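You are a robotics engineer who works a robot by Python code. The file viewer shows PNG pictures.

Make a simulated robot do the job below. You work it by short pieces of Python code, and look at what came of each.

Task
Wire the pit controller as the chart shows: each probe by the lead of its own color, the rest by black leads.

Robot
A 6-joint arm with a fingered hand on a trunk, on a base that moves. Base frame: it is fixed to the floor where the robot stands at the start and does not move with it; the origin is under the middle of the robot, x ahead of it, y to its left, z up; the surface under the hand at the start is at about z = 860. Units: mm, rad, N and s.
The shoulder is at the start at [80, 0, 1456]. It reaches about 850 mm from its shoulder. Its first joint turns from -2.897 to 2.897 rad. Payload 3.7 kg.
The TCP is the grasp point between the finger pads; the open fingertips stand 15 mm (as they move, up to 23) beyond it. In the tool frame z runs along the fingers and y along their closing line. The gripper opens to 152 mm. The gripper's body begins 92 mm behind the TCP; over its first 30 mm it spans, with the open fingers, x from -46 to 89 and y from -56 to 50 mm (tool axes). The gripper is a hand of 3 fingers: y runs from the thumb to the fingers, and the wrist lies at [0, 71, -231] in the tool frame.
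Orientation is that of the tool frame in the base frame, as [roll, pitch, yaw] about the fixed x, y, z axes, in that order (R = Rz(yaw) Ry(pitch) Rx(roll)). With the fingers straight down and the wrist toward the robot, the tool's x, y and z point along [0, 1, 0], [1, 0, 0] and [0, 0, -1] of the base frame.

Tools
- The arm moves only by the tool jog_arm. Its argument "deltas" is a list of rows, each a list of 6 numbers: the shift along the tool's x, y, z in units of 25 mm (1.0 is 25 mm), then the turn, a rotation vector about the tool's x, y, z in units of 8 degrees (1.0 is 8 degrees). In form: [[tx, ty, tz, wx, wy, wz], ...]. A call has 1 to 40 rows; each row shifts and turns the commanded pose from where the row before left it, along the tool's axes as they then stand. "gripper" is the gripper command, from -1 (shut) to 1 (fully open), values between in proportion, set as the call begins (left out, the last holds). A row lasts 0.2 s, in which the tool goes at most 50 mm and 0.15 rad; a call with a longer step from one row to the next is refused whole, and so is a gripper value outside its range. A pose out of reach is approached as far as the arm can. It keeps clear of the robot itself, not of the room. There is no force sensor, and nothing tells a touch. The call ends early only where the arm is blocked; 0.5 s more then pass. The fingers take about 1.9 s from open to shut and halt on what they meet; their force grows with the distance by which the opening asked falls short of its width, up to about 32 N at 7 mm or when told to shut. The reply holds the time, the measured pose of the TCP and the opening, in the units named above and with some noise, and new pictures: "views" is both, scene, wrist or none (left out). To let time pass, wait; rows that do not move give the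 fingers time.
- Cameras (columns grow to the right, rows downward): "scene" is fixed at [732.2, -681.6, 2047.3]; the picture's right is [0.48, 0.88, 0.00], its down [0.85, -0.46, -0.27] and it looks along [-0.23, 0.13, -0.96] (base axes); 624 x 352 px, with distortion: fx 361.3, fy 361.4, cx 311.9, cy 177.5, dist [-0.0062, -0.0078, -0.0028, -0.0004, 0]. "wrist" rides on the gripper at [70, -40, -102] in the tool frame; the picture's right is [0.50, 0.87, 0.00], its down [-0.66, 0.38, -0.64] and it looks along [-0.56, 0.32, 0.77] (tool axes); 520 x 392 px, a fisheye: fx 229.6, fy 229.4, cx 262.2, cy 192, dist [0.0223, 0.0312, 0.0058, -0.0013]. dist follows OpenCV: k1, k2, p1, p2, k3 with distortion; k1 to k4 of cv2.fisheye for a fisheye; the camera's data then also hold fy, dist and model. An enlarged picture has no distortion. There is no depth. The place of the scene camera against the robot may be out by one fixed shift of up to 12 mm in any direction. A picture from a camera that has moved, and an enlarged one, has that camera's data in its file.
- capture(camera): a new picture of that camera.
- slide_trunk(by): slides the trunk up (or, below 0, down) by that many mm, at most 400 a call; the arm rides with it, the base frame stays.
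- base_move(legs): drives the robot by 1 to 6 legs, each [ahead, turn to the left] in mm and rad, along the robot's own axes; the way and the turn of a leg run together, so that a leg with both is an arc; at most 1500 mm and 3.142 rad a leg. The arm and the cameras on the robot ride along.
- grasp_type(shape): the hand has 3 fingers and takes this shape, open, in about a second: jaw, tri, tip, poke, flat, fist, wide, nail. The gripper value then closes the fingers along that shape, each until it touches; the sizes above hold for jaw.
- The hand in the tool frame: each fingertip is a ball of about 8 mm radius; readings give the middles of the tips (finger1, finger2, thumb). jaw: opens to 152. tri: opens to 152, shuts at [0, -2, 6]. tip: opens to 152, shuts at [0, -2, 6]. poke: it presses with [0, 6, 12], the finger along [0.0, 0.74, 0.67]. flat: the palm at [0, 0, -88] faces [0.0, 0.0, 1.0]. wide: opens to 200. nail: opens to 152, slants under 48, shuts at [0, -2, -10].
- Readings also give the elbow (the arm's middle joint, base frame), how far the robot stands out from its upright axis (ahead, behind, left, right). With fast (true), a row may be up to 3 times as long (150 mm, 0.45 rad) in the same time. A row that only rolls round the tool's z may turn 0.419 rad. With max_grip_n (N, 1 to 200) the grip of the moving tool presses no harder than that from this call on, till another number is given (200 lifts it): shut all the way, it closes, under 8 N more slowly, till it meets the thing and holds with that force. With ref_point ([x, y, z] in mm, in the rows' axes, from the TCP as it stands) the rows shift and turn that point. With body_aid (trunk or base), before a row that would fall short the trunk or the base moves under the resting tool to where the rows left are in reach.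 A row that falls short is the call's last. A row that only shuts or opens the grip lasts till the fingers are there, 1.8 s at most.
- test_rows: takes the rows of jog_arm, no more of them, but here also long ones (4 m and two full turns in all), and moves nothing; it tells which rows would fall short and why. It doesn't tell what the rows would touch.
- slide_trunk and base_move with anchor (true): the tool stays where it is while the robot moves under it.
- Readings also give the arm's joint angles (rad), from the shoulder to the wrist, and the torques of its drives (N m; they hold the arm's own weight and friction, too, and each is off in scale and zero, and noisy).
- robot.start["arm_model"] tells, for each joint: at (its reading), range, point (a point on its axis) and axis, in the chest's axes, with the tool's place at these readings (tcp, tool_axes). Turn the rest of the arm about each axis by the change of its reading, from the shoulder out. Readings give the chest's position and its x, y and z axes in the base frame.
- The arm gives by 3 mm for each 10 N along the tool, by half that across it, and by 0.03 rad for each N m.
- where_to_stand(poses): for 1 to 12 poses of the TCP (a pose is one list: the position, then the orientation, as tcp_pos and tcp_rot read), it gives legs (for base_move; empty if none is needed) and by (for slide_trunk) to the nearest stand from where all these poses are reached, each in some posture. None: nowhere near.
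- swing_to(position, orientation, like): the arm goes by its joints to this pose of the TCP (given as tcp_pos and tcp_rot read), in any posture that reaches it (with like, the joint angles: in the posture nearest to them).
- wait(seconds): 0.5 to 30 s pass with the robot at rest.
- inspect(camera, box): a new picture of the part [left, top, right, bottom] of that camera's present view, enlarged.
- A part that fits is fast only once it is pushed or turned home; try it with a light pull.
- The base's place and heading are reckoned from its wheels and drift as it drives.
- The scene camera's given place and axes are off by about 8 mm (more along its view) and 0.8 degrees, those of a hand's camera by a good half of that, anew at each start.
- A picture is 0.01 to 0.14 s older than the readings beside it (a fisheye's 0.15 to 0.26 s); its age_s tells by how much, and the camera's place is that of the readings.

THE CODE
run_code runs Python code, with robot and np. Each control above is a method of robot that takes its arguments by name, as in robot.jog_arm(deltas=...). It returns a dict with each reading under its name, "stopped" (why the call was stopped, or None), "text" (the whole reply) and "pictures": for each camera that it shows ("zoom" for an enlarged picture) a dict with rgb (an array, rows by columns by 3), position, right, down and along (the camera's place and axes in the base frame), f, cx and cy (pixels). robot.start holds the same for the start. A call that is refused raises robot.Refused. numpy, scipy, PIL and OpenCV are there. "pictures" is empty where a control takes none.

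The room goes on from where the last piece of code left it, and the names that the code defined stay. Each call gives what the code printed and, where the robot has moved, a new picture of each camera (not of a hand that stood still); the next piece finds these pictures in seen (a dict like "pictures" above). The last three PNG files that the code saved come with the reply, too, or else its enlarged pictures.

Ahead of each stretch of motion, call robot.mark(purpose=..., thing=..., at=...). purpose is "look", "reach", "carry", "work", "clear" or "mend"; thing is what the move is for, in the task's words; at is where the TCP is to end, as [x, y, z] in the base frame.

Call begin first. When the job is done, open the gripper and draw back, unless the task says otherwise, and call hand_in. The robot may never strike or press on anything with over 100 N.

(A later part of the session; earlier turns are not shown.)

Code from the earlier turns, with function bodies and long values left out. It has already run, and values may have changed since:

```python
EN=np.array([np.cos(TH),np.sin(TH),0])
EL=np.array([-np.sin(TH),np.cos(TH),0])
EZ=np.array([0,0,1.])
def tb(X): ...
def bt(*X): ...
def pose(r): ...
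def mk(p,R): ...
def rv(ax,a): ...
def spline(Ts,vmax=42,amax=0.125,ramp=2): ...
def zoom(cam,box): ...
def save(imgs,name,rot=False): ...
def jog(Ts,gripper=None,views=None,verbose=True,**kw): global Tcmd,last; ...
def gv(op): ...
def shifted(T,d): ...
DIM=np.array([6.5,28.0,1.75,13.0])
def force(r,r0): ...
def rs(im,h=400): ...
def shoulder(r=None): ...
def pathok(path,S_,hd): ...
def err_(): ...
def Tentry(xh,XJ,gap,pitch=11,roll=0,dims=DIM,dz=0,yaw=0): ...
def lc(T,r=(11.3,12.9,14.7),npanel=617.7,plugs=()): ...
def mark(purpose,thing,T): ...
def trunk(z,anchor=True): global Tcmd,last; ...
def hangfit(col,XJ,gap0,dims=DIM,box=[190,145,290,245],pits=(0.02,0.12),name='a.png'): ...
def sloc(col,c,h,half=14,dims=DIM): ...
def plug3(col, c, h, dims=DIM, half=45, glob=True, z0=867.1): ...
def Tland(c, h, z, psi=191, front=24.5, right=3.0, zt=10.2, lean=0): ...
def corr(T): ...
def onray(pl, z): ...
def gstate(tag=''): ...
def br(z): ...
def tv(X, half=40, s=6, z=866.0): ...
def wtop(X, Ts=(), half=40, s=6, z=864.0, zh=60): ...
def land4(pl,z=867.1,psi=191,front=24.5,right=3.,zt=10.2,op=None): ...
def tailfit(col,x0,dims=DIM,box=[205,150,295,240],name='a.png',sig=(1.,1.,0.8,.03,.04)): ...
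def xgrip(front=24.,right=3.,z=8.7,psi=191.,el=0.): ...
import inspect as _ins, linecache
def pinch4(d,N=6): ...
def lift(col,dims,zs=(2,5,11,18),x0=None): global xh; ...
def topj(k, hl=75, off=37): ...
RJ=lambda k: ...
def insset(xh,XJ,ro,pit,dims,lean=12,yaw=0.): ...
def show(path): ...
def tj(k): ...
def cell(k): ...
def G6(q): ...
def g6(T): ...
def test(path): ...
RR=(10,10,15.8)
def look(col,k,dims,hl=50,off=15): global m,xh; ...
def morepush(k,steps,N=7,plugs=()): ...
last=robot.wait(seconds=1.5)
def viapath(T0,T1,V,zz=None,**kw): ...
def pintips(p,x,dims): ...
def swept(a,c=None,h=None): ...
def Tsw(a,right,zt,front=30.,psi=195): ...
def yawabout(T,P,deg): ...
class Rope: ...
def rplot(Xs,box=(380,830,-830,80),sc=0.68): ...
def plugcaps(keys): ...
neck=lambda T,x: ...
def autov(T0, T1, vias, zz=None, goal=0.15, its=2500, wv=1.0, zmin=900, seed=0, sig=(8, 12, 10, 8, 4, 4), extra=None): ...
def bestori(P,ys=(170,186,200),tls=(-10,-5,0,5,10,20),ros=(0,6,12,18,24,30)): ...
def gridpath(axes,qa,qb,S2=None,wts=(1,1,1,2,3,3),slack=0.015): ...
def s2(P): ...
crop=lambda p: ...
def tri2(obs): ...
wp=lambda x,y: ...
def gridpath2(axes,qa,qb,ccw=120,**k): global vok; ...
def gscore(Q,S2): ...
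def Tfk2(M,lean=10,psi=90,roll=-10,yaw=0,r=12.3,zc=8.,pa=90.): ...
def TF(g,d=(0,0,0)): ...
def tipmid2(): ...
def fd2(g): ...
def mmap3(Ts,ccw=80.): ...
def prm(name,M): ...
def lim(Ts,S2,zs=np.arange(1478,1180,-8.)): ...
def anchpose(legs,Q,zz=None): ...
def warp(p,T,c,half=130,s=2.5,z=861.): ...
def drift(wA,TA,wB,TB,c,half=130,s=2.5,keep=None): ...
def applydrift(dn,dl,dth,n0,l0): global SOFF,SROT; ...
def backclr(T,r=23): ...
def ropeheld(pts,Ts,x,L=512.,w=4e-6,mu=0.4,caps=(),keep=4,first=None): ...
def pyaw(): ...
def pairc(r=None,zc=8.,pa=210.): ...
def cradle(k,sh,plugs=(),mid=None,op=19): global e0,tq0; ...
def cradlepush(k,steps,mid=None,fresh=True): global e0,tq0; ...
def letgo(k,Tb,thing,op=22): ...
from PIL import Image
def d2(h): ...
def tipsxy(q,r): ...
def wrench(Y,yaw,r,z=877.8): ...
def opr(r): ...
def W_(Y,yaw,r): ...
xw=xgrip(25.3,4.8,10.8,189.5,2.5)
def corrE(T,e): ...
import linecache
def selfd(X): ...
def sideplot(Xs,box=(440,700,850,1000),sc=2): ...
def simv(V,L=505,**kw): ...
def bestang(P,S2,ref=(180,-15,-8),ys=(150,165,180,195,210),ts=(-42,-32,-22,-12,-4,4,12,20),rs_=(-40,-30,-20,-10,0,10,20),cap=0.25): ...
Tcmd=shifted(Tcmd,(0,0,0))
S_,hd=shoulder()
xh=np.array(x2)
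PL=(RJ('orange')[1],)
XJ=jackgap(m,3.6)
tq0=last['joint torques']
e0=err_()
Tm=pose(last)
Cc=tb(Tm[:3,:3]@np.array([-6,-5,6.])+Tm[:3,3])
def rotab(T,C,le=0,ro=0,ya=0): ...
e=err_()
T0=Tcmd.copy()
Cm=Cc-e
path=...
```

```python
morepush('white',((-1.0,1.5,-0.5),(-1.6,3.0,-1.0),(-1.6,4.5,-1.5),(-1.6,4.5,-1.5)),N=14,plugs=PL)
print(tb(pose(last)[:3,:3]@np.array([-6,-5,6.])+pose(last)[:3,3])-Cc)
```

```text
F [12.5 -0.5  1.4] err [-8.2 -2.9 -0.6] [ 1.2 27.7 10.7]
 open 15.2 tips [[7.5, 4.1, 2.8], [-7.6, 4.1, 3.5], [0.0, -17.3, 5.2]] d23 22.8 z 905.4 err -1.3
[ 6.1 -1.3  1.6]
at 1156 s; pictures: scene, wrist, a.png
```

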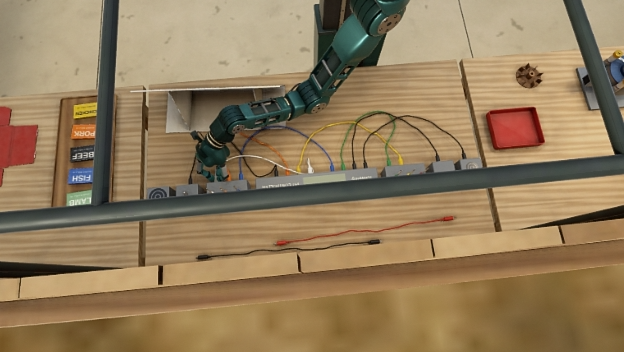

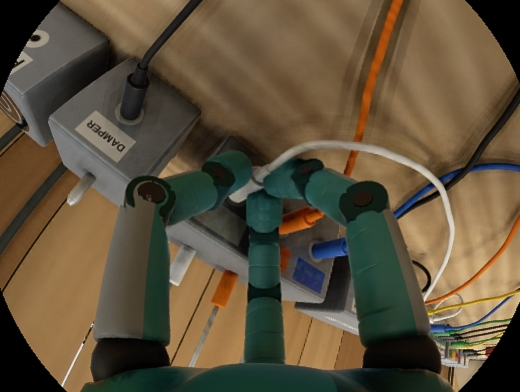

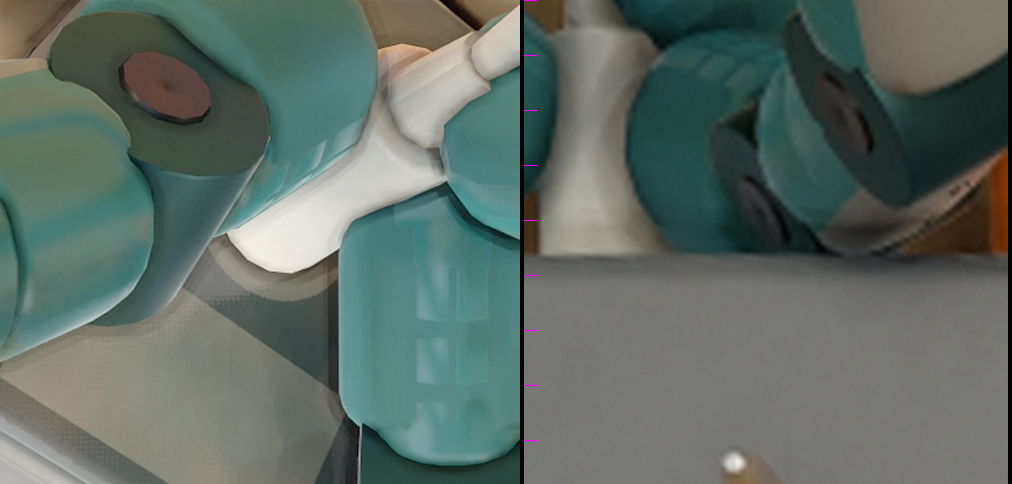

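```python
morepush('white',((2,0,0.4),(4,0,0.8),(5.5,0,1.1),(5.5,0,1.1)),N=14,plugs=PL)
print(tb(pose(last)[:3,:3]@np.array([-6,-5,6.])+pose(last)[:3,3])-Cc)
# plan the way to the red lead
cR,hR,im=sloc('red',(798,135),93);print(cR,hR)
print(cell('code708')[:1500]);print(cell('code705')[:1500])
```

```text
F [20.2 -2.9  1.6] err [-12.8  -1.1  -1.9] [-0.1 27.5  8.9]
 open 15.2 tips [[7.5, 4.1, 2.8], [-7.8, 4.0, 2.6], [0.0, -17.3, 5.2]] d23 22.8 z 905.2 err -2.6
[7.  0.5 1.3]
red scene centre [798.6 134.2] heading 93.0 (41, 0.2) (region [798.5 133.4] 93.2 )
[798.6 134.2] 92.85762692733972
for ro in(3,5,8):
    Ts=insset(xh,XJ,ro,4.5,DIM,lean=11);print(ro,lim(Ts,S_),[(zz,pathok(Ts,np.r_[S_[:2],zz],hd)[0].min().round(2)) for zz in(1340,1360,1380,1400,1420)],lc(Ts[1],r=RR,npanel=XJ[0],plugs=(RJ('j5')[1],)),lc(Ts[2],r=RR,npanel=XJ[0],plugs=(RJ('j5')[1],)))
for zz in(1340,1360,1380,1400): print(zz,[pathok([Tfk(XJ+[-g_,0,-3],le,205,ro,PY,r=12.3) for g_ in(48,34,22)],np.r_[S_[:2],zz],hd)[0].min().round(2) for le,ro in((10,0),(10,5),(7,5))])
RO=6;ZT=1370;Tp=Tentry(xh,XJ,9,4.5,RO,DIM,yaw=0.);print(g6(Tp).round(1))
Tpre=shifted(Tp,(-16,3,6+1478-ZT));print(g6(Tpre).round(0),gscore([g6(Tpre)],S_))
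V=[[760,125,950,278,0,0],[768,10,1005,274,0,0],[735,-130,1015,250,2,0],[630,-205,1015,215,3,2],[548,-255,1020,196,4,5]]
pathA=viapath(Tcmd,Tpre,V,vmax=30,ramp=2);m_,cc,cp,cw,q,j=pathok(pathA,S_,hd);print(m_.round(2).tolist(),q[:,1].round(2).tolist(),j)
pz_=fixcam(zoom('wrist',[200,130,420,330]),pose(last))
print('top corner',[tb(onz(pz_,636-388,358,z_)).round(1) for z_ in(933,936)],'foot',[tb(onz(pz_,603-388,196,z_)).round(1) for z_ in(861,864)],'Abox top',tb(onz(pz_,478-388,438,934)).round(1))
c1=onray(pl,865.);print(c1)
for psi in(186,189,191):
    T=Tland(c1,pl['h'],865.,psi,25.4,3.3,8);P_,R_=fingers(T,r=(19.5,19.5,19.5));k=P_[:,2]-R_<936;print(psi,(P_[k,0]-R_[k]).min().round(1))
at 1156 s; pictures: scene, wrist, a.png
```

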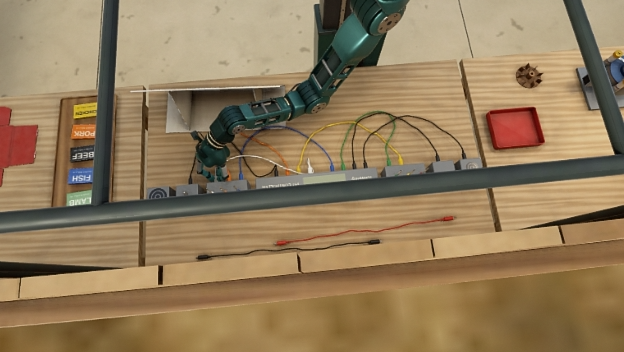

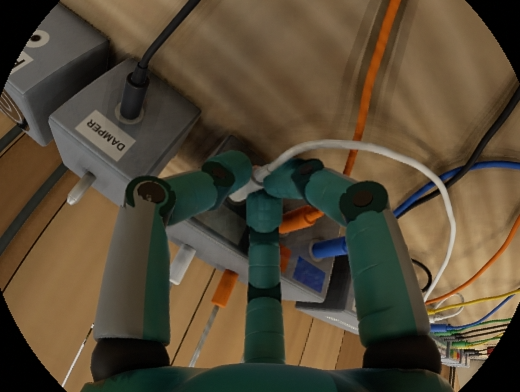

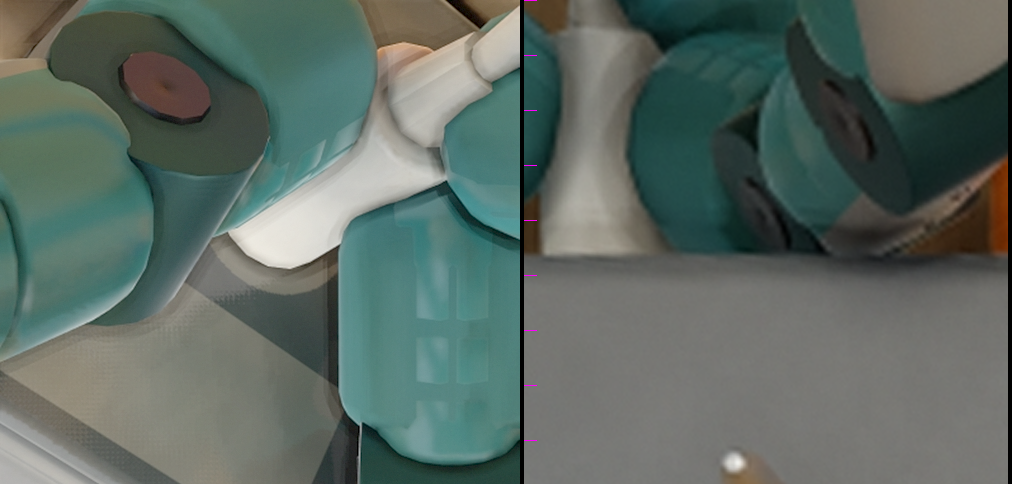

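```python
Te=shifted(pose(last),-np.array([-0.6,1.2,-0.8]));Te[:3,:3]=Tcmd[:3,:3];Tm=pose(last);Tm[:3,:3]=Tcmd[:3,:3];print(g6(Tm),tb(Tcmd[:3,3]-Te[:3,3]))
for d,r_ in(((-1,-1,0),12),((-2,-2,1),14),((-3,-2,2),15.5),((-5,-2,4),17.5),((-7,-2,9),19),((-10,-2,18),19)): 
    T=shifted(Tm,d);print(d,r_,lc(T,r=[r_]*3,npanel=XJ[0],plugs=PL),pathok([T],S_,hd)[1].round(0))
Tb=G6([575,-600,950,186,5,-8]);print(pathok([Tb],S_,hd)[:2])
Th_=Tland(cR,hR,867.1,190,25.4,3.3,27);print(g6(Th_),lim([Th_,shifted(Th_,(0,0,-20))],S_[:2]),backclr(Th_))
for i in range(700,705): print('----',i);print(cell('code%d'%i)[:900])
```

```text
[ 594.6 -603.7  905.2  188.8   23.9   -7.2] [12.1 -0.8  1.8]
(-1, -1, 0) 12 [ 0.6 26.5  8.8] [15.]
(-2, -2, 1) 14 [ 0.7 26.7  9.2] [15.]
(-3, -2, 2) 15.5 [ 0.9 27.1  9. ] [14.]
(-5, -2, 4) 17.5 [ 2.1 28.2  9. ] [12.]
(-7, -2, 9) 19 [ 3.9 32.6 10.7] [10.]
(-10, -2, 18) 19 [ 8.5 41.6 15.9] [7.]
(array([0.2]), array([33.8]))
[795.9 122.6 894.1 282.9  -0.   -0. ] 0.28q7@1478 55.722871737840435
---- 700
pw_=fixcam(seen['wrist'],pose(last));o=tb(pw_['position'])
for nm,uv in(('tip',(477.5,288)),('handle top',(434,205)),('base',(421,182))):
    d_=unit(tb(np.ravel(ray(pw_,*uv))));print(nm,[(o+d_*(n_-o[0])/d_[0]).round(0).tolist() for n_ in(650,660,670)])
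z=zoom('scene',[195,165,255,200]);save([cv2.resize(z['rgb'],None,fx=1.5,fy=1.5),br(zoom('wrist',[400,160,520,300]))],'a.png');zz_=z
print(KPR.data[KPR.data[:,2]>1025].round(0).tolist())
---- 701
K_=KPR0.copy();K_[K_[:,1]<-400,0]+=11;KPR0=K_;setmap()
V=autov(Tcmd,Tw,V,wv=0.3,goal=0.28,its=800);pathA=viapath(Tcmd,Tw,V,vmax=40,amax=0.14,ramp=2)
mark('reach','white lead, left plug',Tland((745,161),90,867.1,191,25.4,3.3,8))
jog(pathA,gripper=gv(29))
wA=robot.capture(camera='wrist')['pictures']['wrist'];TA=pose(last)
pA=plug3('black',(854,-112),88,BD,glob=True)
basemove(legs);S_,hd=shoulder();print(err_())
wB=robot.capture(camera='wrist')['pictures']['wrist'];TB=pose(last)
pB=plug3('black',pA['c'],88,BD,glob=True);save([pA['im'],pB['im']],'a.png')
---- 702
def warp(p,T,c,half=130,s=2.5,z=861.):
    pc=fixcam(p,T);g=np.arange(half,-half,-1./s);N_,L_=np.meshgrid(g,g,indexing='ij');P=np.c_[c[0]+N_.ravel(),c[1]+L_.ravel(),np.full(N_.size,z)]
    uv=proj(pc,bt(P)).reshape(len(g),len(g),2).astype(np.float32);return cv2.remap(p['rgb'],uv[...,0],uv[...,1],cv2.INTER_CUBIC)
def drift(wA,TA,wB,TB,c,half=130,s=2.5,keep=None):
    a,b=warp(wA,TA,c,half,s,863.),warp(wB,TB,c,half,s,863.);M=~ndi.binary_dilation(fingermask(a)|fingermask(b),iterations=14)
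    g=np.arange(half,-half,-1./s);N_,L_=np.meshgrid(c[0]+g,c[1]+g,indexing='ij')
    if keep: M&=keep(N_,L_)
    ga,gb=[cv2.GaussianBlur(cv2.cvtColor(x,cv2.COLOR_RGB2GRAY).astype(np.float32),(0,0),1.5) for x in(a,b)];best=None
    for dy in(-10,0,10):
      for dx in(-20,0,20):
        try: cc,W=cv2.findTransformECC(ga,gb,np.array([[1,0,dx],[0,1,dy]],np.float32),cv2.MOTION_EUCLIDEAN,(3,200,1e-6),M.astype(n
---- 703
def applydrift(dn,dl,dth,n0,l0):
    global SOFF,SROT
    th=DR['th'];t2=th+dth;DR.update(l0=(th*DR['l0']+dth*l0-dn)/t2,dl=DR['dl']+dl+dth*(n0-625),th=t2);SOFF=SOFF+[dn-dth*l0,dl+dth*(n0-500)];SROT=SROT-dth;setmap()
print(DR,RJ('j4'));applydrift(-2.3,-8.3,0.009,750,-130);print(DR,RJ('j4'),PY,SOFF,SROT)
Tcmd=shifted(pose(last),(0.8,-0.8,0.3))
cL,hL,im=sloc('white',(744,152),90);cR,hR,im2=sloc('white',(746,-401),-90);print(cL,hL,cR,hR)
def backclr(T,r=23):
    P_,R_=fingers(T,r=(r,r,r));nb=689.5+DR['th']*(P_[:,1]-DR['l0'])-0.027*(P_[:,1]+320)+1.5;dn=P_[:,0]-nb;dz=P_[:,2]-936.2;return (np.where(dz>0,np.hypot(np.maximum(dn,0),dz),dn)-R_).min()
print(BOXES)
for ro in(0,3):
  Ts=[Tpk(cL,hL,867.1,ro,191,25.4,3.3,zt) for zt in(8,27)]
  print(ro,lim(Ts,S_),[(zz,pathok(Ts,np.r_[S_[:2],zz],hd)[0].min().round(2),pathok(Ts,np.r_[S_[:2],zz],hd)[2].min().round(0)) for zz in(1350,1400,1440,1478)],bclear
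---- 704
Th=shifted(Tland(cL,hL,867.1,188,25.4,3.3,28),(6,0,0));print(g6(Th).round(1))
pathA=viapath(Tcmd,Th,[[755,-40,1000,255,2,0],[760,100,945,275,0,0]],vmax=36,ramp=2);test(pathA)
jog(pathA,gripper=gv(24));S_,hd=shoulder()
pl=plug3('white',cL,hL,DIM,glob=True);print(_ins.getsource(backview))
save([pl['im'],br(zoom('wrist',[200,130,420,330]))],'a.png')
at 1156 s; pictures: none, as the robot has not moved
```

```python
dd=tb(Tcmd[:3,3]-Te[:3,3]);Tb=G6([560,-560,965,186,5,-6]);mark('clear','white lead plug in the white probe',Tb)
jog([shifted(Te,dd*f) for f in(0.6,0.25,0.0)],gripper=gv(7.5),max_grip_n=5,verbose=False);print(force(last,tq0))
T1=shifted(Te,(-2,-2,1));T2=shifted(Te,(-4,-2,3));T3=shifted(rotab(Te,Cc,-3),(-8,-2,9));T4=shifted(rotab(Te,Cc,-11),(-20,0,24))
path=[T1,T2]+spline([T2,T3,T4,Tb],vmax=14,ramp=1);assert show(path);print([lc(T,r=[19]*3,npanel=XJ[0],plugs=PL)[0].round(1) for T in path])
jog(path[:1],gripper=gv(17),verbose=False);jog(path[1:],gripper=gv(22))
save([tj('white'),rs(tv((540,-440),170,1.45,z=880),484)],'a.png');save([topj('white',hl=90,off=0)],'b.png')
r=robot.capture(camera='wrist');Image.fromarray(br(r['pictures']['wrist'])).resize((1040,784),Image.LANCZOS).save('w.png')
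```

```text
[ 3.9 -0.8 -1.2]
rows 10 margin 0.16 at 4 chart 13 probes 46 wall 292 jump 0.08 q end [1.09, 0.48, 0.0, 1.85, -0.23, -1.54, -2.81]
[np.float64(-2.8), np.float64(-0.4), np.float64(2.4), np.float64(9.9), np.float64(18.1), np.float64(26.0), np.float64(31.8), np.float64(36.2), np.float64(39.3), np.float64(40.4)]
stopped None | tcp(t) [ 560.8 -558.3  965.4] err(t) [0.8 1.7 0.4] roterr deg [-0.3 -0.2 -0. ] open 22.6 t 1160.4
at 1160 s; pictures: scene, wrist, a.png, b.png, w.png
```

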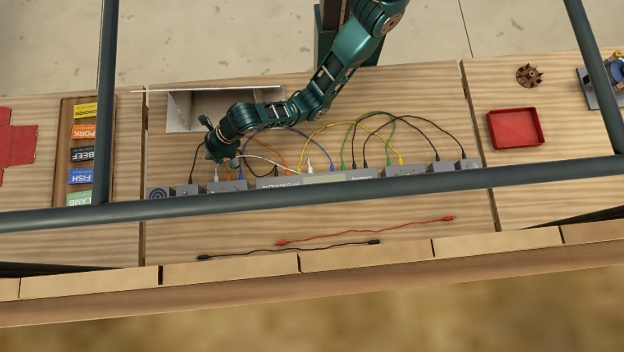

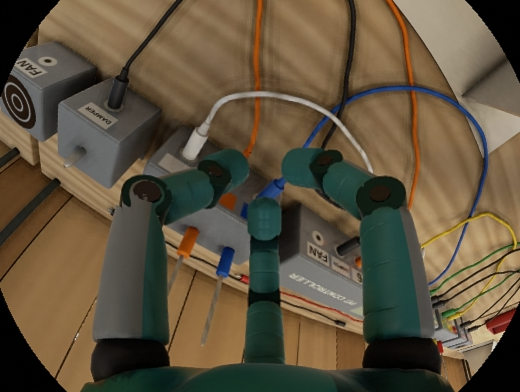

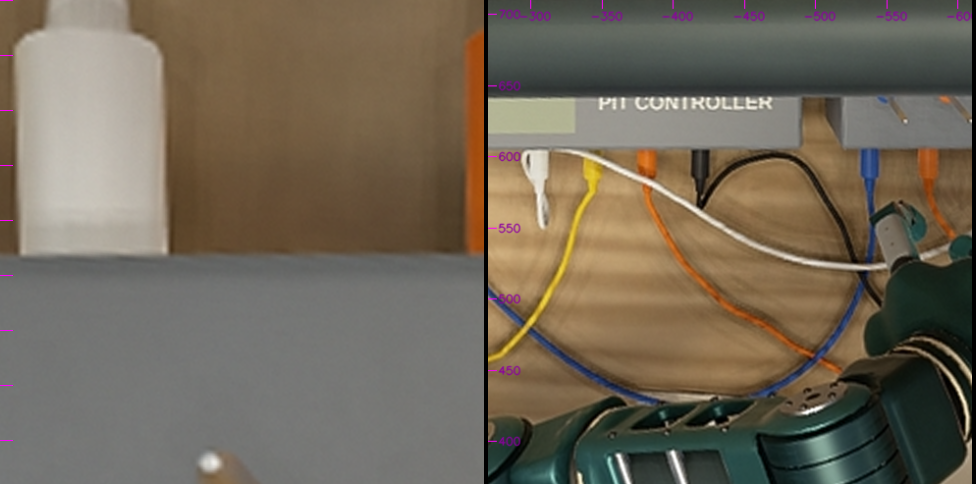

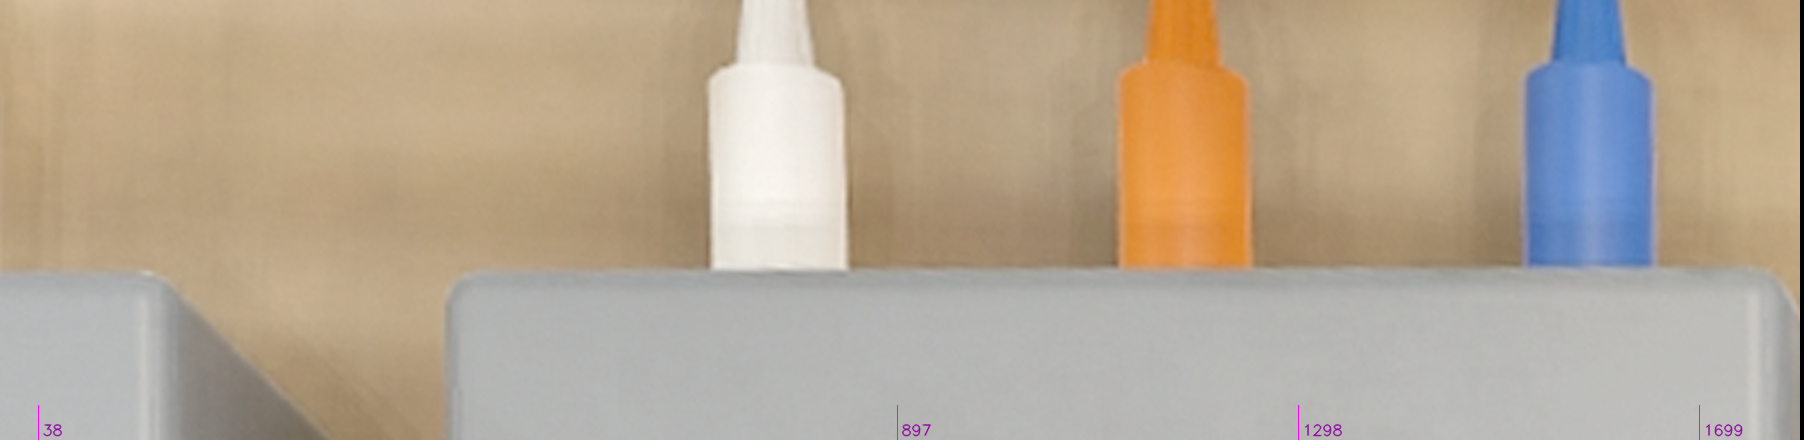

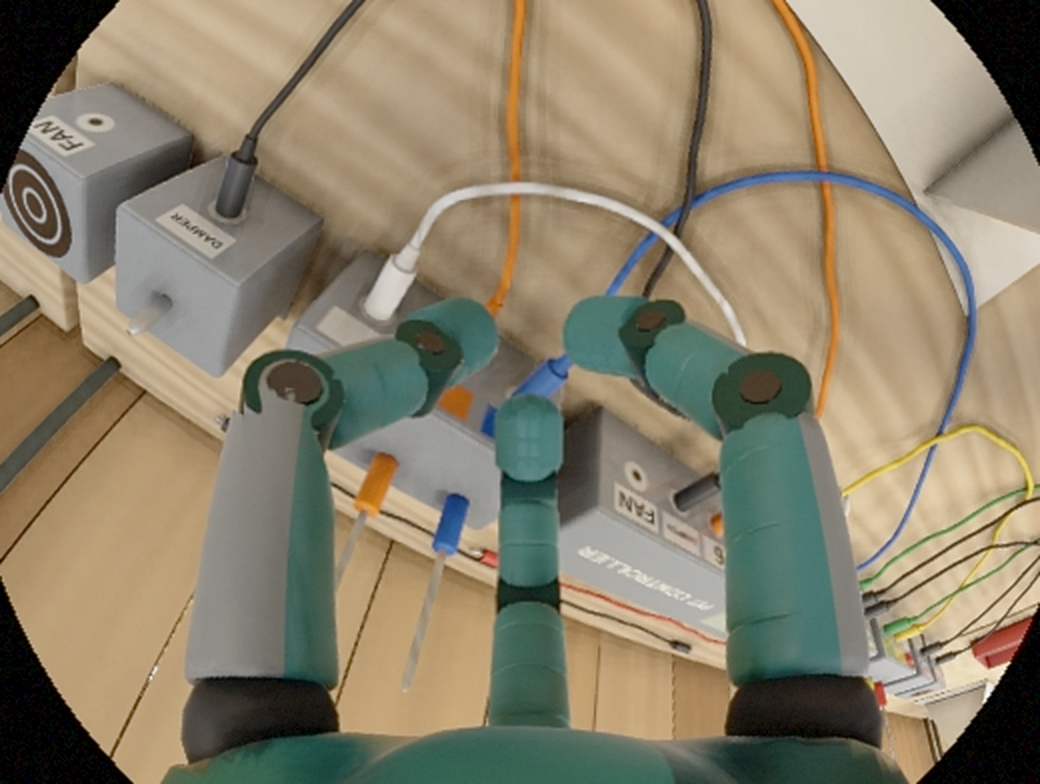

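```python
Tw=G6([690,-300,990,200,3,0]);print([(zz,gscore([g6(Tw)],np.r_[S_[:2],zz]).round(2)[0]) for zz in(1318,1400,1478)])
V=autov(Tcmd,Tw,[[575,-490,978,184,5,-3],[630,-400,985,188,6,-1]],goal=0.16,wv=1.0,its=1200);pA=viapath(Tcmd,Tw,V,vmax=40,amax=0.14,ramp=2);assert show(pA);test(pA)
Th_=Tland(cR,hR,867.1,188,25.4,3.3,27)
V2=autov(Tw,Th_,[[760,-120,985,238,2,0],[790,60,945,272,0,0]],zz=1478,goal=0.22,wv=1.0,its=1200);pB=viapath(Tw,Th_,V2,zz=1478,vmax=40,amax=0.14,ramp=2)
```

```text
[(1318, np.float64(0.04)), (1400, np.float64(0.3)), (1478, np.float64(0.55))]
[[575.0, -490.0, 978.0, 191.0, 5.0, -3.0], [631.0, -400.0, 977.0, 203.0, 11.0, -6.0]]
111111111111111111111111111111111112222222222222221111110000 min 0.04
box [25, 28, 30, 30, 28, 23, 26, 31, 36, 38] margin 0.04 chart 30 probes 59 wall 169
rows 10 margin 0.04 at 9 chart 30 probes 59 wall 169 jump 0.13 q end [0.39, 0.4, 0.0, 2.17, -0.54, -1.97, -2.63]
every row is in reach | fingertips at the last pose, as now bent (base frame): [[499.0, -536.0, 983.0], [533.0, -538.0, 985.0], [514.0, -566.0, 985.0]]
[[760.0, -120.0, 985.0, 236.0, 2.0, 0.0], [790.0, 60.0, 945.0, 267.0, 0.0, 0.0]]
555555555555555555555555555444444444444444444444443333333333 min 0.34
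box [38, 38, 41, 47, 55, 62, 61, 48, 48, 57, 66, 68, 62, 60] margin 0.34 chart 163 probes 64 wall 28
at 1160 s; pictures: scene, wrist
```

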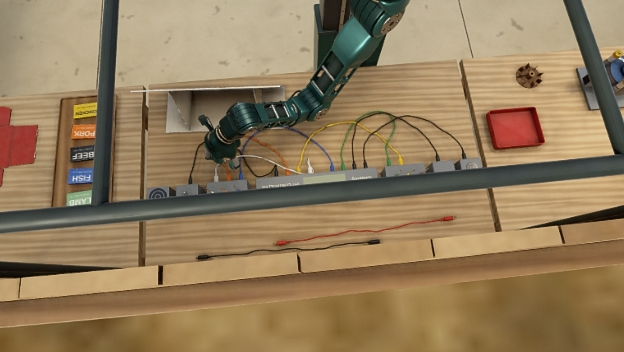

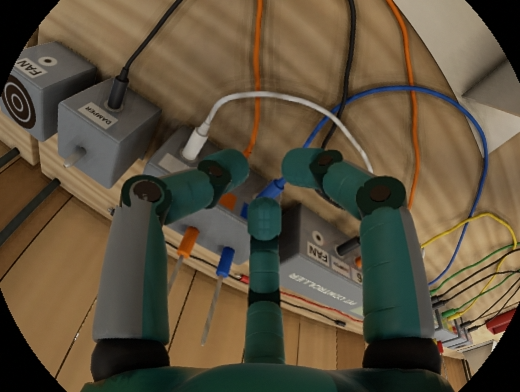

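```python
Tw=G6([685,-345,978,200,9,-3]);print([(zz,gscore([g6(Tw)],np.r_[S_[:2],zz]).round(2)[0]) for zz in(1318,1360,1400,1440,1478)],[pathok([Tw],np.r_[S_[:2],zz],hd)[1].round(0)[0] for zz in(1318,1360,1400,1440,1478)])
pA=viapath(Tcmd,Tw,[[575,-490,978,189,5,-3],[628,-410,980,196,9,-4]],vmax=40,amax=0.14,ramp=2);assert show(pA)
pB=viapath(Tw,Th_,V2,zz=1478,vmax=40,amax=0.14,ramp=2)
mark('reach','red lead, left plug',Tland(cR,hR,867.1,190,25.4,3.3,7))
jog(pA,gripper=gv(25));trunk(1478,True);S_,hd=shoulder();assert show(pB);test(pB)
jog(pB,gripper=gv(25));gstate()
pl=plug3('red',cR,hR,DIM,glob=True);print(onray(pl,867.1))
save([pl['im'],wtop((800,115),half=55,s=4,zh=75)],'a.png')
```

```text
[(1318, np.float64(0.22)), (1360, np.float64(0.37)), (1400, np.float64(0.5)), (1440, np.float64(0.55)), (1478, np.float64(0.51))] [np.float64(153.0), np.float64(149.0), np.float64(147.0), np.float64(147.0), np.float64(149.0)]
111111111111111122222222222222222222222222222222222222222222 min 0.19
box [25, 28, 30, 31, 31, 26, 26, 25, 24] margin 0.19 chart 30 probes 60 wall 186
rows 9 margin 0.19 at 0 chart 30 probes 60 wall 186 jump 0.11 q end [0.52, 0.33, 0.0, 2.19, -0.43, -1.78, -2.62]
555555555555555555555555555555444444444444444444444333333333 min 0.34
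box [26, 28, 31, 38, 45, 54, 62, 62, 47, 47, 56, 66, 68, 62, 60] margin 0.34 chart 155 probes 64 wall 28
stopped None | tcp(t) [ 684.3 -345.4  978.7] err(t) [-0.7 -0.4  0.7] roterr deg [ 0.1  0.1 -0.1] open 24.8 t 1162.7
trunk [ 337.9 -116.1 1475.2] stopped None tool moved [-0.7  0.4 -0.2]
rows 15 margin 0.33 at 14 chart 154 probes 64 wall 28 jump 0.17 q end [-0.5, 0.5, 0.0, 0.95, -0.3, -0.8, -2.67]
every row is in reach | fingertips at the last pose, as now bent (base frame): [[765.0, -215.0, 890.0], [773.0, -180.0, 890.0], [799.0, -204.0, 890.0]]
stopped None | tcp(t) [794.7 124.5 896.8] err(t) [-1.2  1.9  2.7] roterr deg [-0.1  0.1 -0. ] open 24.8 t 1169.1
 open 24.8 tips [[17.9, 9.3, 5.3], [-18.1, 9.9, 6.0], [0.5, -21.3, 6.1]] d23 36.3 z 896.8 err 2.7
red (802.5,136.5,868.5) h 92.5 | in tool: front 25.7 right 8.3 z 28.2 psi 188.3 (30, 0.08)
[802.  137.3]
at 1169 s; pictures: scene, wrist, a.png
```

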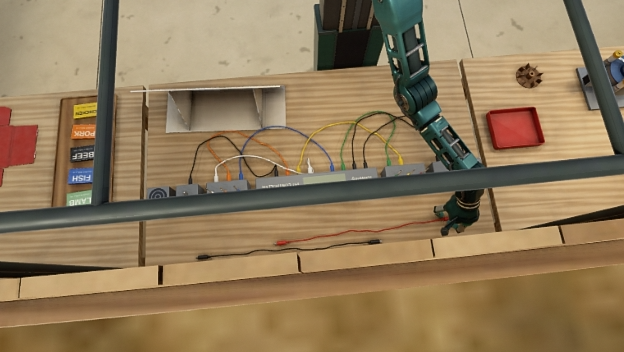

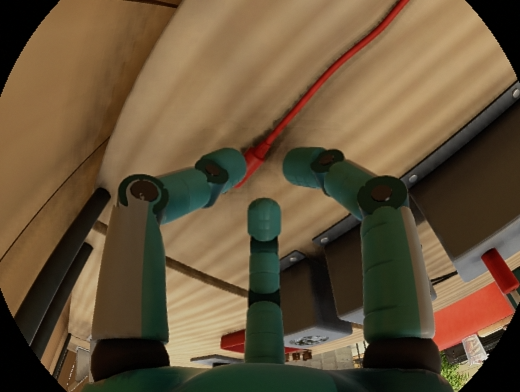

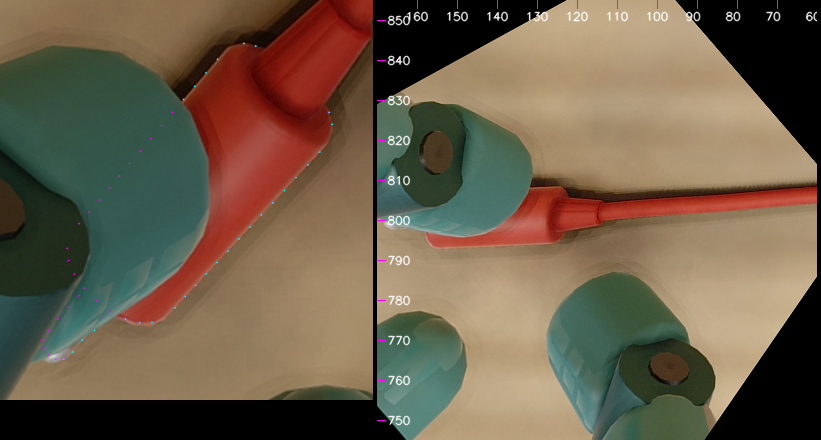

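```python
tq0=last['joint torques'];e0=err_()
land4(pl,867.1,psi=190,front=25.4,right=3.5,zt=6.5,op=21);print(force(last,tq0),err_()-e0);gstate()
xg=tailfit('red',xgrip(25.4,3.5,8,190,0),DIM,name='a.png',sig=(1.5,1.5,2.5,.05,.03))
```

```text
rows 4 margin 0.33 at 1 chart 303 probes 65 wall 22 jump 0.07 q end [-0.49, 0.55, 0.0, 0.76, -0.31, -0.66, -2.66]
stopped None | tcp(t) [798.9 126.7 874.7] err(t) [-1.2  2.8  3.8] roterr deg [ 0.2 -0.2 -0.2] open 22.0 t 1170.1
[ 0.9  0.5 -4.5] [-0.1  0.9  1.1]
 open 22.0 tips [[15.4, 8.9, 5.9], [-15.7, 8.8, 5.9], [0.0, -18.8, 6.2]] d23 31.8 z 874.7 err 3.8
front 23.5 right 4.0 z 8.1 psi 187.7 el -0.8 (45, 0.29) tip [-35.6  -8.8   8. ]
at 1170 s; pictures: scene, wrist, a.png
```

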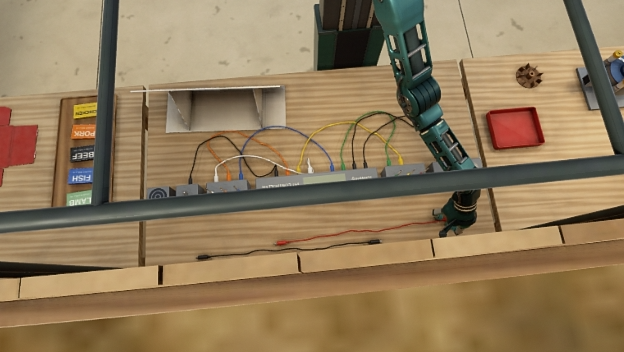

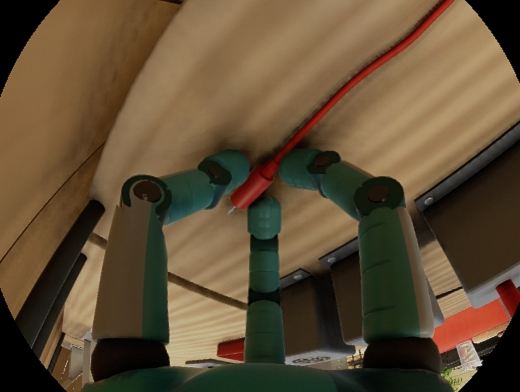

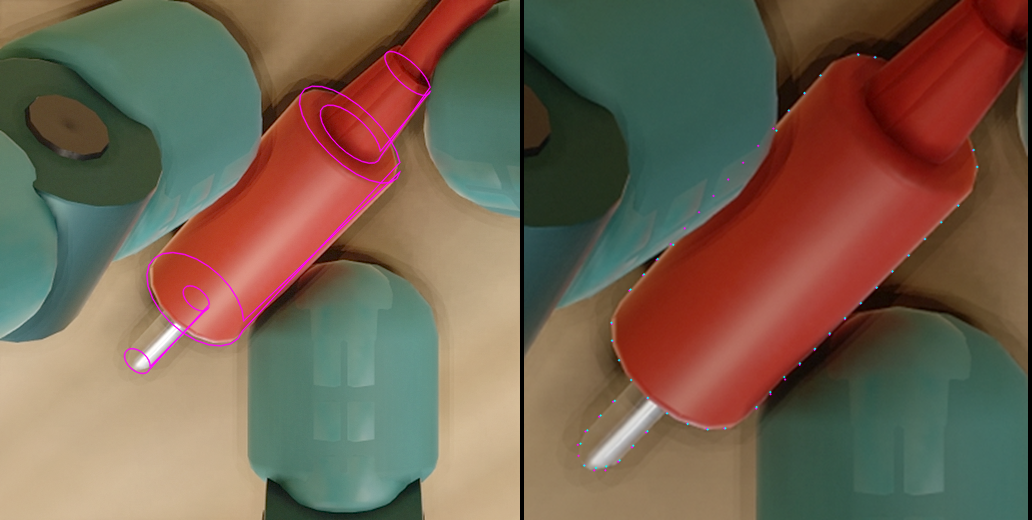

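```python
T1=yawabout(shifted(Tcmd,(0.4,-2.0,0.1)),tb(pose(last)[:3,3]),1.5);jog([T1],verbose=False)
pinch4([0,0,0.2]);XJ=RJ('red')+[0,0,1];print(XJ);mark('carry','red lead, left plug',Tentry(xw,XJ,0,4,15,DIM));lift('red',DIM,zs=(2,5,10,15),x0=xgrip(25.5,4.5,10.2,189,1))
xh=np.array(tailfit('red',xh,DIM,name=None,sig=(1.2,1,1.2,.03,.03)))
```

```text
shut open 13.7 tips [[9.7, 5.7, 4.3], [-11.5, 7.1, 5.2], [0.3, -15.9, 6.2]] d23 25.9 z 875.5 err 4.3
[ 0.7 -0.9 -5. ]
[624.9  39.6 901.3]
rows 4 margin 0.25 at 3 chart 302 probes 64 wall 20 jump 0.04 q end [-0.48, 0.52, 0.0, 0.87, -0.25, -0.73, -2.75]
up open 12.7 tips [[8.4, 5.1, 3.9], [-9.2, 4.5, 4.3], [0.3, -15.9, 6.2]] d23 22.6 z 887.3 err 1.1
front 24.2 right 5.7 z 10.6 psi 188.3 el 1.9 (24, 0.09) tip [-35.9 -11.   11. ]
front 24.1 right 5.7 z 10.5 psi 188.3 el 2.0 (24, 0.09) tip [-35.9 -11.   10.9]
at 1174 s; pictures: scene, wrist, b.png, a.png
```

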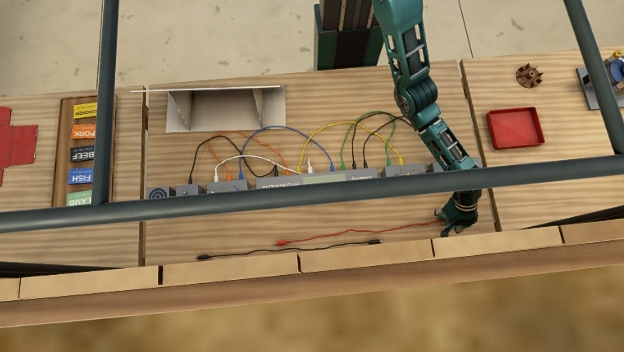

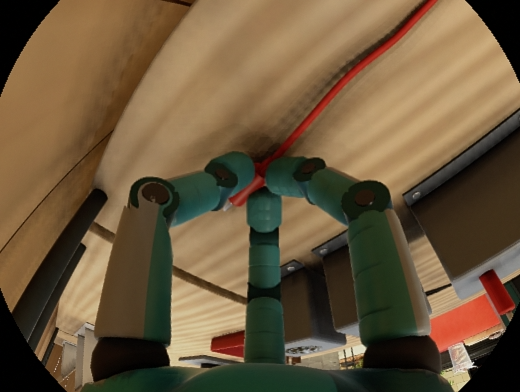

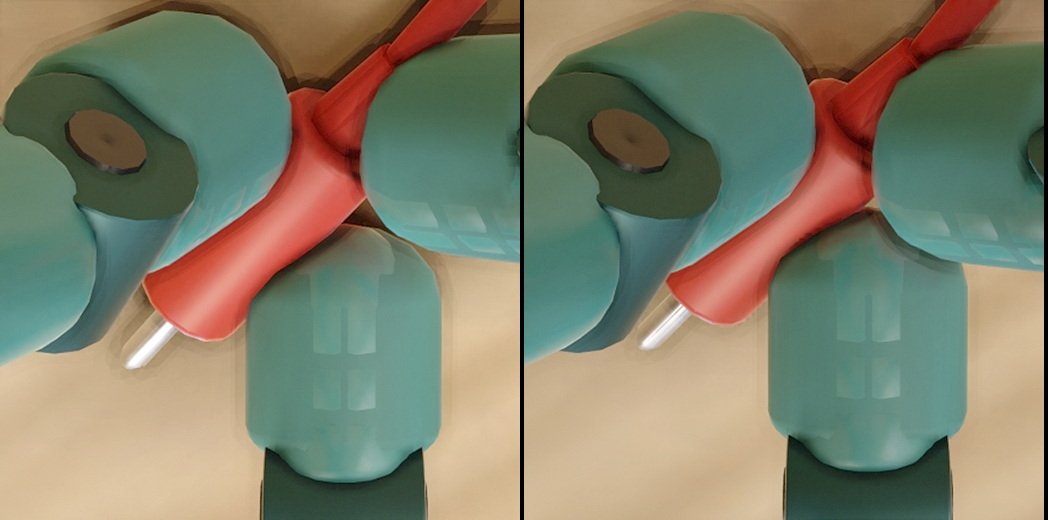

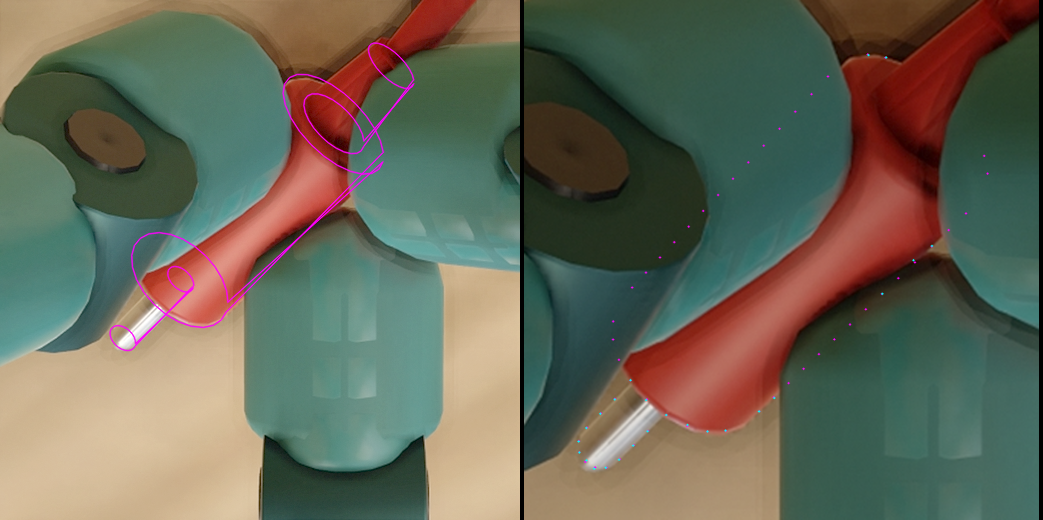

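```python
PL=(RJ('yellow')[1],);print(RJ('yellow'),RJ('green'))
for ro in (8,11,14,17,20):
    Ts=insset(xh,XJ,ro,4.5,DIM,lean=11);print(ro,lim(Ts,S_[:2]),pathok(Ts,S_,hd)[0].round(2),pathok(Ts,S_,hd)[4][:,1].round(2),lc(Ts[1],r=RR,npanel=XJ[0],plugs=PL),lc(Ts[2],r=RR,npanel=XJ[0],plugs=PL))
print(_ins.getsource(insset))
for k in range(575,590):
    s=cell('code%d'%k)
ks=[k for k in linecache.cache if k.startswith('code') and "'yellow'" in ''.join(linecache.cache[k][2]) and 'leanpush' in ''.join(linecache.cache[k][2])];print(ks)
```

```text
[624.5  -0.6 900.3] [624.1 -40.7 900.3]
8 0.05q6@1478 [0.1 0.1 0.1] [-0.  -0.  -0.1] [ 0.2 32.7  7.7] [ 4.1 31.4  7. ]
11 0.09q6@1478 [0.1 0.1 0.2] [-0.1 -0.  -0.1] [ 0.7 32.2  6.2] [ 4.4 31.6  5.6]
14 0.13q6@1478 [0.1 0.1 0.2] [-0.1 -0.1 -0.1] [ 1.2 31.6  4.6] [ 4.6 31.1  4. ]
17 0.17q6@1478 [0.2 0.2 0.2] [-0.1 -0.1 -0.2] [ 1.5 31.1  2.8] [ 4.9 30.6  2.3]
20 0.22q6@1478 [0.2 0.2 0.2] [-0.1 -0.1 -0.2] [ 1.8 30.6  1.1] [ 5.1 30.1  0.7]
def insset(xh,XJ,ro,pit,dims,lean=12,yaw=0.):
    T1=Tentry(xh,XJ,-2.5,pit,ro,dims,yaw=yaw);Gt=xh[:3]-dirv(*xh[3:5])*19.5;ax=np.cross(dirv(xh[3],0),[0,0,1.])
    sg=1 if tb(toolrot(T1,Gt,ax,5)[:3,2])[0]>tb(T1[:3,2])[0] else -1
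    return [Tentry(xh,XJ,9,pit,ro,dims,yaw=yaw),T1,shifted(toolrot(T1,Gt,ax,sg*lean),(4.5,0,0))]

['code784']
at 1174 s; pictures: none, as the robot has not moved
```

```python
RO=12.5;Tp=Tentry(xh,XJ,10,4.5,RO,DIM);print(g6(Tp))
V=[[795,105,945,276,0,0],[775,-15,990,256,0,0],[715,-115,995,232,3,2],[615,-125,990,208,4,5],[548,-70,965,195,6,10],[545,10,935,190,7,12]]
V=autov(Tcmd,Tp,V,goal=0.17,wv=1.5,its=2500)
pA=viapath(Tcmd,Tp,V,vmax=30,ramp=2);m_,cc,cp,cw,q,j=pathok(pA,S_,hd);print(m_.round(2).tolist(),q[:,1].round(2).tolist(),j);test(pA);print(pintips(pA,xh,DIM).round(0).tolist())
capsL=plugcaps(['j4','j2','j1','P','A','green','yellow'])+[((670,l_,936),(670,l_,1030),5) for l_ in(-43,-6,31)]
o=ropeheld([(826,-395,867),(818,-300,863),(805,-100,863),(808,30,863),(805,80,870),neck(Tcmd,xh)],[Tcmd]+pA,xh,L=510,w=1e-5,mu=0.6,caps=capsL,keep=6)
save([rplot(o,box=(450,880,-450,200),sc=1.1)],'a.png')
```

```text
[576.8  43.7 909.  188.3   6.5  12.5]
[[795.0, 105.0, 945.0, 275.0, 0.0, 0.0], [775.0, -15.0, 990.0, 253.0, 0.0, 0.0], [715.0, -114.0, 995.0, 233.0, 3.0, 2.0], [615.0, -125.0, 990.0, 216.0, 2.0, 5.0], [559.0, -73.0, 962.0, 202.0, 0.0, 9.0], [553.0, 10.0, 933.0, 201.0, 4.0, 15.0]]
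222333333334444444444444445554443222322222211111111111111110 min 0.10
box [63, 67, 77, 67, 62, 54, 48, 40, 40, 48, 38, 23, 9, 7, 20, 32, 25, 25, 22, 23, 23, 13, 4, -1] margin 0.10 chart 180 probes 41 wall 22
[0.27, 0.3, 0.34, 0.39, 0.41, 0.41, 0.43, 0.45, 0.47, 0.48, 0.52, 0.47, 0.41, 0.34, 0.27, 0.22, 0.18, 0.17, 0.17, 0.17, 0.19, 0.15, 0.11, 0.1] [0.5, 0.48, 0.45, 0.41, 0.38, 0.34, 0.31, 0.28, 0.23, 0.18, 0.12, 0.05, -0.01, -0.08, -0.15, -0.2, -0.24, -0.25, -0.25, -0.25, -0.23, -0.16, -0.11, -0.08] 0.16200246308097288
every row is in reach | fingertips at the last pose, as now bent (base frame): [[539.0, -178.0, 906.0], [556.0, -183.0, 909.0], [543.0, -200.0, 901.0]]
[[803.0, 158.0, 885.0], [803.0, 155.0, 904.0], [803.0, 144.0, 931.0], [802.0, 121.0, 950.0], [802.0, 93.0, 962.0], [800.0, 64.0, 971.0], [798.0, 34.0, 977.0], [794.0, 4.0, 980.0], [786.0, -25.0, 982.0], [775.0, -54.0, 984.0], [760.0, -80.0, 986.0], [737.0, -95.0, 986.0], [709.0, -102.0, 985.0], [681.0, -107.0, 984.0], [653.0, -111.0, 981.0], [628.0, -106.0, 974.0], [608.0, -90.0, 963.0], [596.0, -68.0, 952.0], [593.0, -40.0, 943.0], [591.0, -12.0, 935.0], [591.0, 15.0, 926.0], [601.0, 33.0, 912.0], [610.0, 38.0, 905.0], [615.0, 40.0, 901.0]]
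tension at the far end in cord-mm: max 1175 min -129
at 1174 s; pictures: scene, wrist, a.png
```

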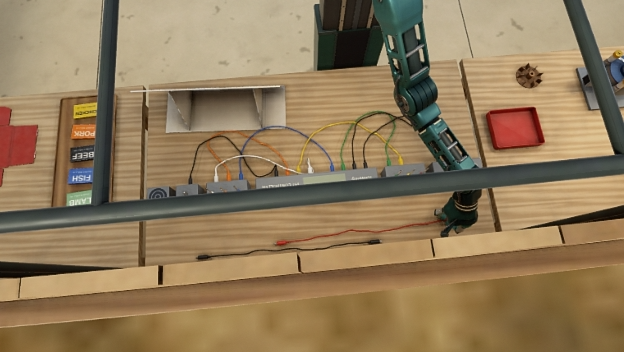

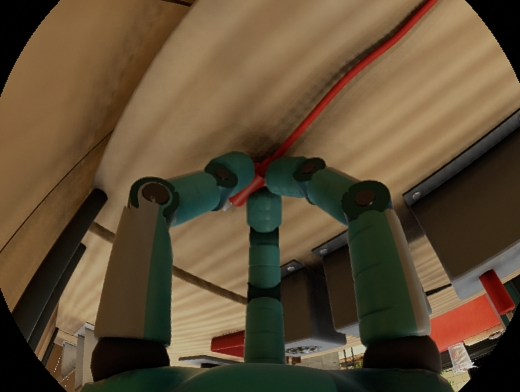

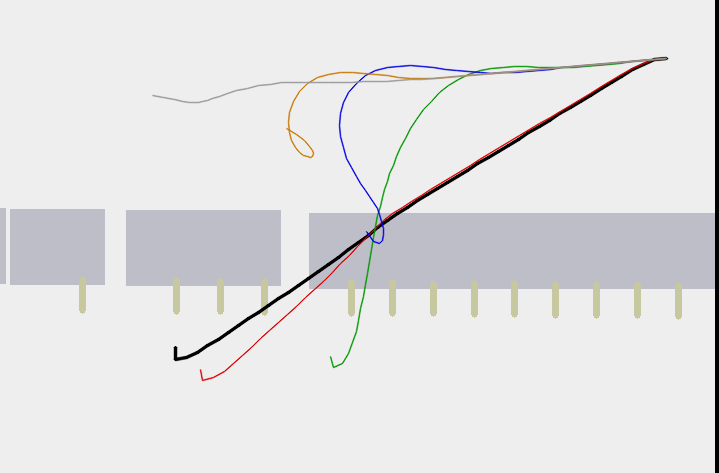

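```python
V[2,2]+=8;V[3,2]+=12;V[3,1]-=6
Tp=corr(Tentry(xh,XJ,12,4.5,RO,DIM));pA=viapath(Tcmd,Tp,V,vmax=26,ramp=2);assert show(pA);test(pA)
k_=int(np.argmin([np.linalg.norm(g6(T)[:2]-[553,-30]) for T in pA]));p1=spline([Tcmd.copy()]+pA[:k_+1],vmax=26,ramp=2)
jog(p1,gripper=gv(7.5),max_grip_n=7);gstate()
x2=tailfit('red',xh,DIM,name=None,sig=(1.2,1,1.2,.02,.02))
save([br(zoom('scene',[270,125,450,255]))],'a.png')
```

```text
222333333334444444444444445554444333332222211111111111111111 min 0.11
box [63, 65, 74, 72, 64, 60, 54, 48, 41, 39, 43, 47, 37, 25, 15, 14, 22, 33, 37, 29, 24, 22, 22, 23, 23, 13, 4, -1] margin 0.11 chart 179 probes 46 wall 22
rows 28 margin 0.11 at 27 chart 179 probes 46 wall 22 jump 0.15 q end [-0.69, -0.09, -0.0, 1.85, -0.51, -1.9, -1.07]
every row is in reach | fingertips at the last pose, as now bent (base frame): [[539.0, -179.0, 905.0], [556.0, -184.0, 908.0], [542.0, -201.0, 900.0]]
stopped None | tcp(t) [552.1 -33.1 948.7] err(t) [-2.5  1.2  0.1] roterr deg [ 0.1  0.2 -0. ] open 12.6 t 1178.9
 open 12.6 tips [[7.9, 4.9, 4.2], [-9.2, 4.5, 4.3], [-0.2, -15.3, 6.4]] d23 21.9 z 948.7 err 0.1
front 24.8 right 5.6 z 11.3 psi 187.4 el 1.1 (23, 0.28) tip [-36.8 -10.4  11.5]
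at 1179 s; pictures: scene, wrist, a.png
```

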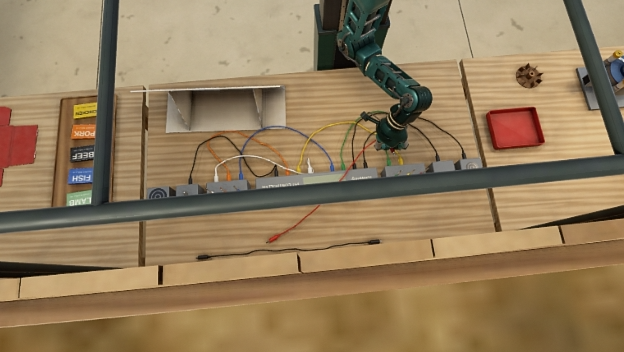

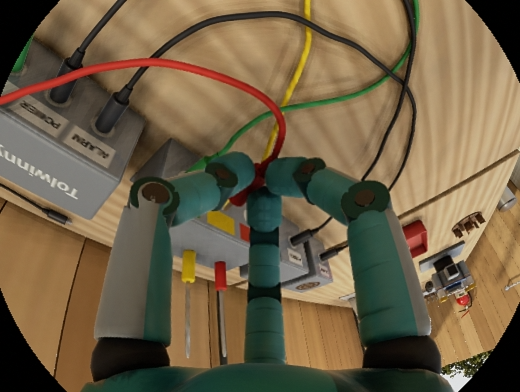

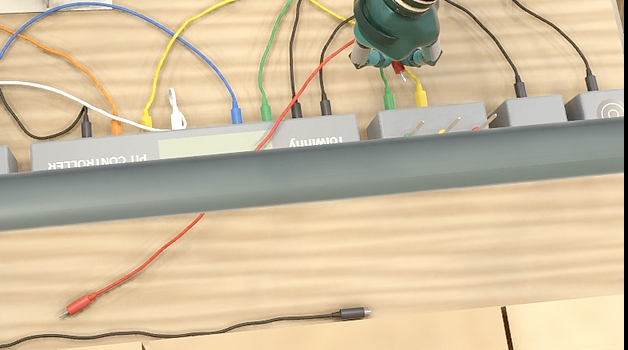

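```python
xh=np.array(x2);Tp=corr(Tentry(xh,XJ,11,4.5,RO,DIM));p2=spline([Tcmd.copy()]+pA[k_+1:-3]+[Tp],vmax=18,ramp=2);assert show(p2);test(p2)
jog(p2,gripper=gv(7.5),max_grip_n=7);gstate()
look('red','red',DIM,off=-15)
```

```text
rows 8 margin 0.08 at 7 chart 179 probes 53 wall 287 jump 0.12 q end [-0.68, -0.08, -0.0, 1.84, -0.51, -1.92, -1.08]
every row is in reach | fingertips at the last pose, as now bent (base frame): [[541.0, -180.0, 907.0], [557.0, -185.0, 910.0], [543.0, -200.0, 902.0]]
stopped None | tcp(t) [574.1  43.5 911.2] err(t) [-3.5  1.4  1.1] roterr deg [ 0.  -0.2 -0. ] open 12.6 t 1181.0
 open 12.6 tips [[7.9, 4.9, 4.2], [-9.2, 4.5, 4.3], [-0.2, -15.3, 6.4]] d23 21.9 z 911.2 err 1.1
front 25.3 right 4.9 z 11.6 psi 188.7 el -0.2 (22, 0.24) tip [-37.1 -10.6  11.5]
front [-24.2  -8.7  11.6] psi 188.7 el -0.2 tip [-37.1 -10.6  11.5] (21, 0.1)
jack [620.   38.9 901.7] (34, 24, 0.26) tip-jack [-6.8  0.7  0.9] plug yaw -2.6 pitch 5.7
[574.1  43.5 911.2] [-3.5  1.4  1.1]
at 1181 s; pictures: scene, wrist, a.png, b.png
```

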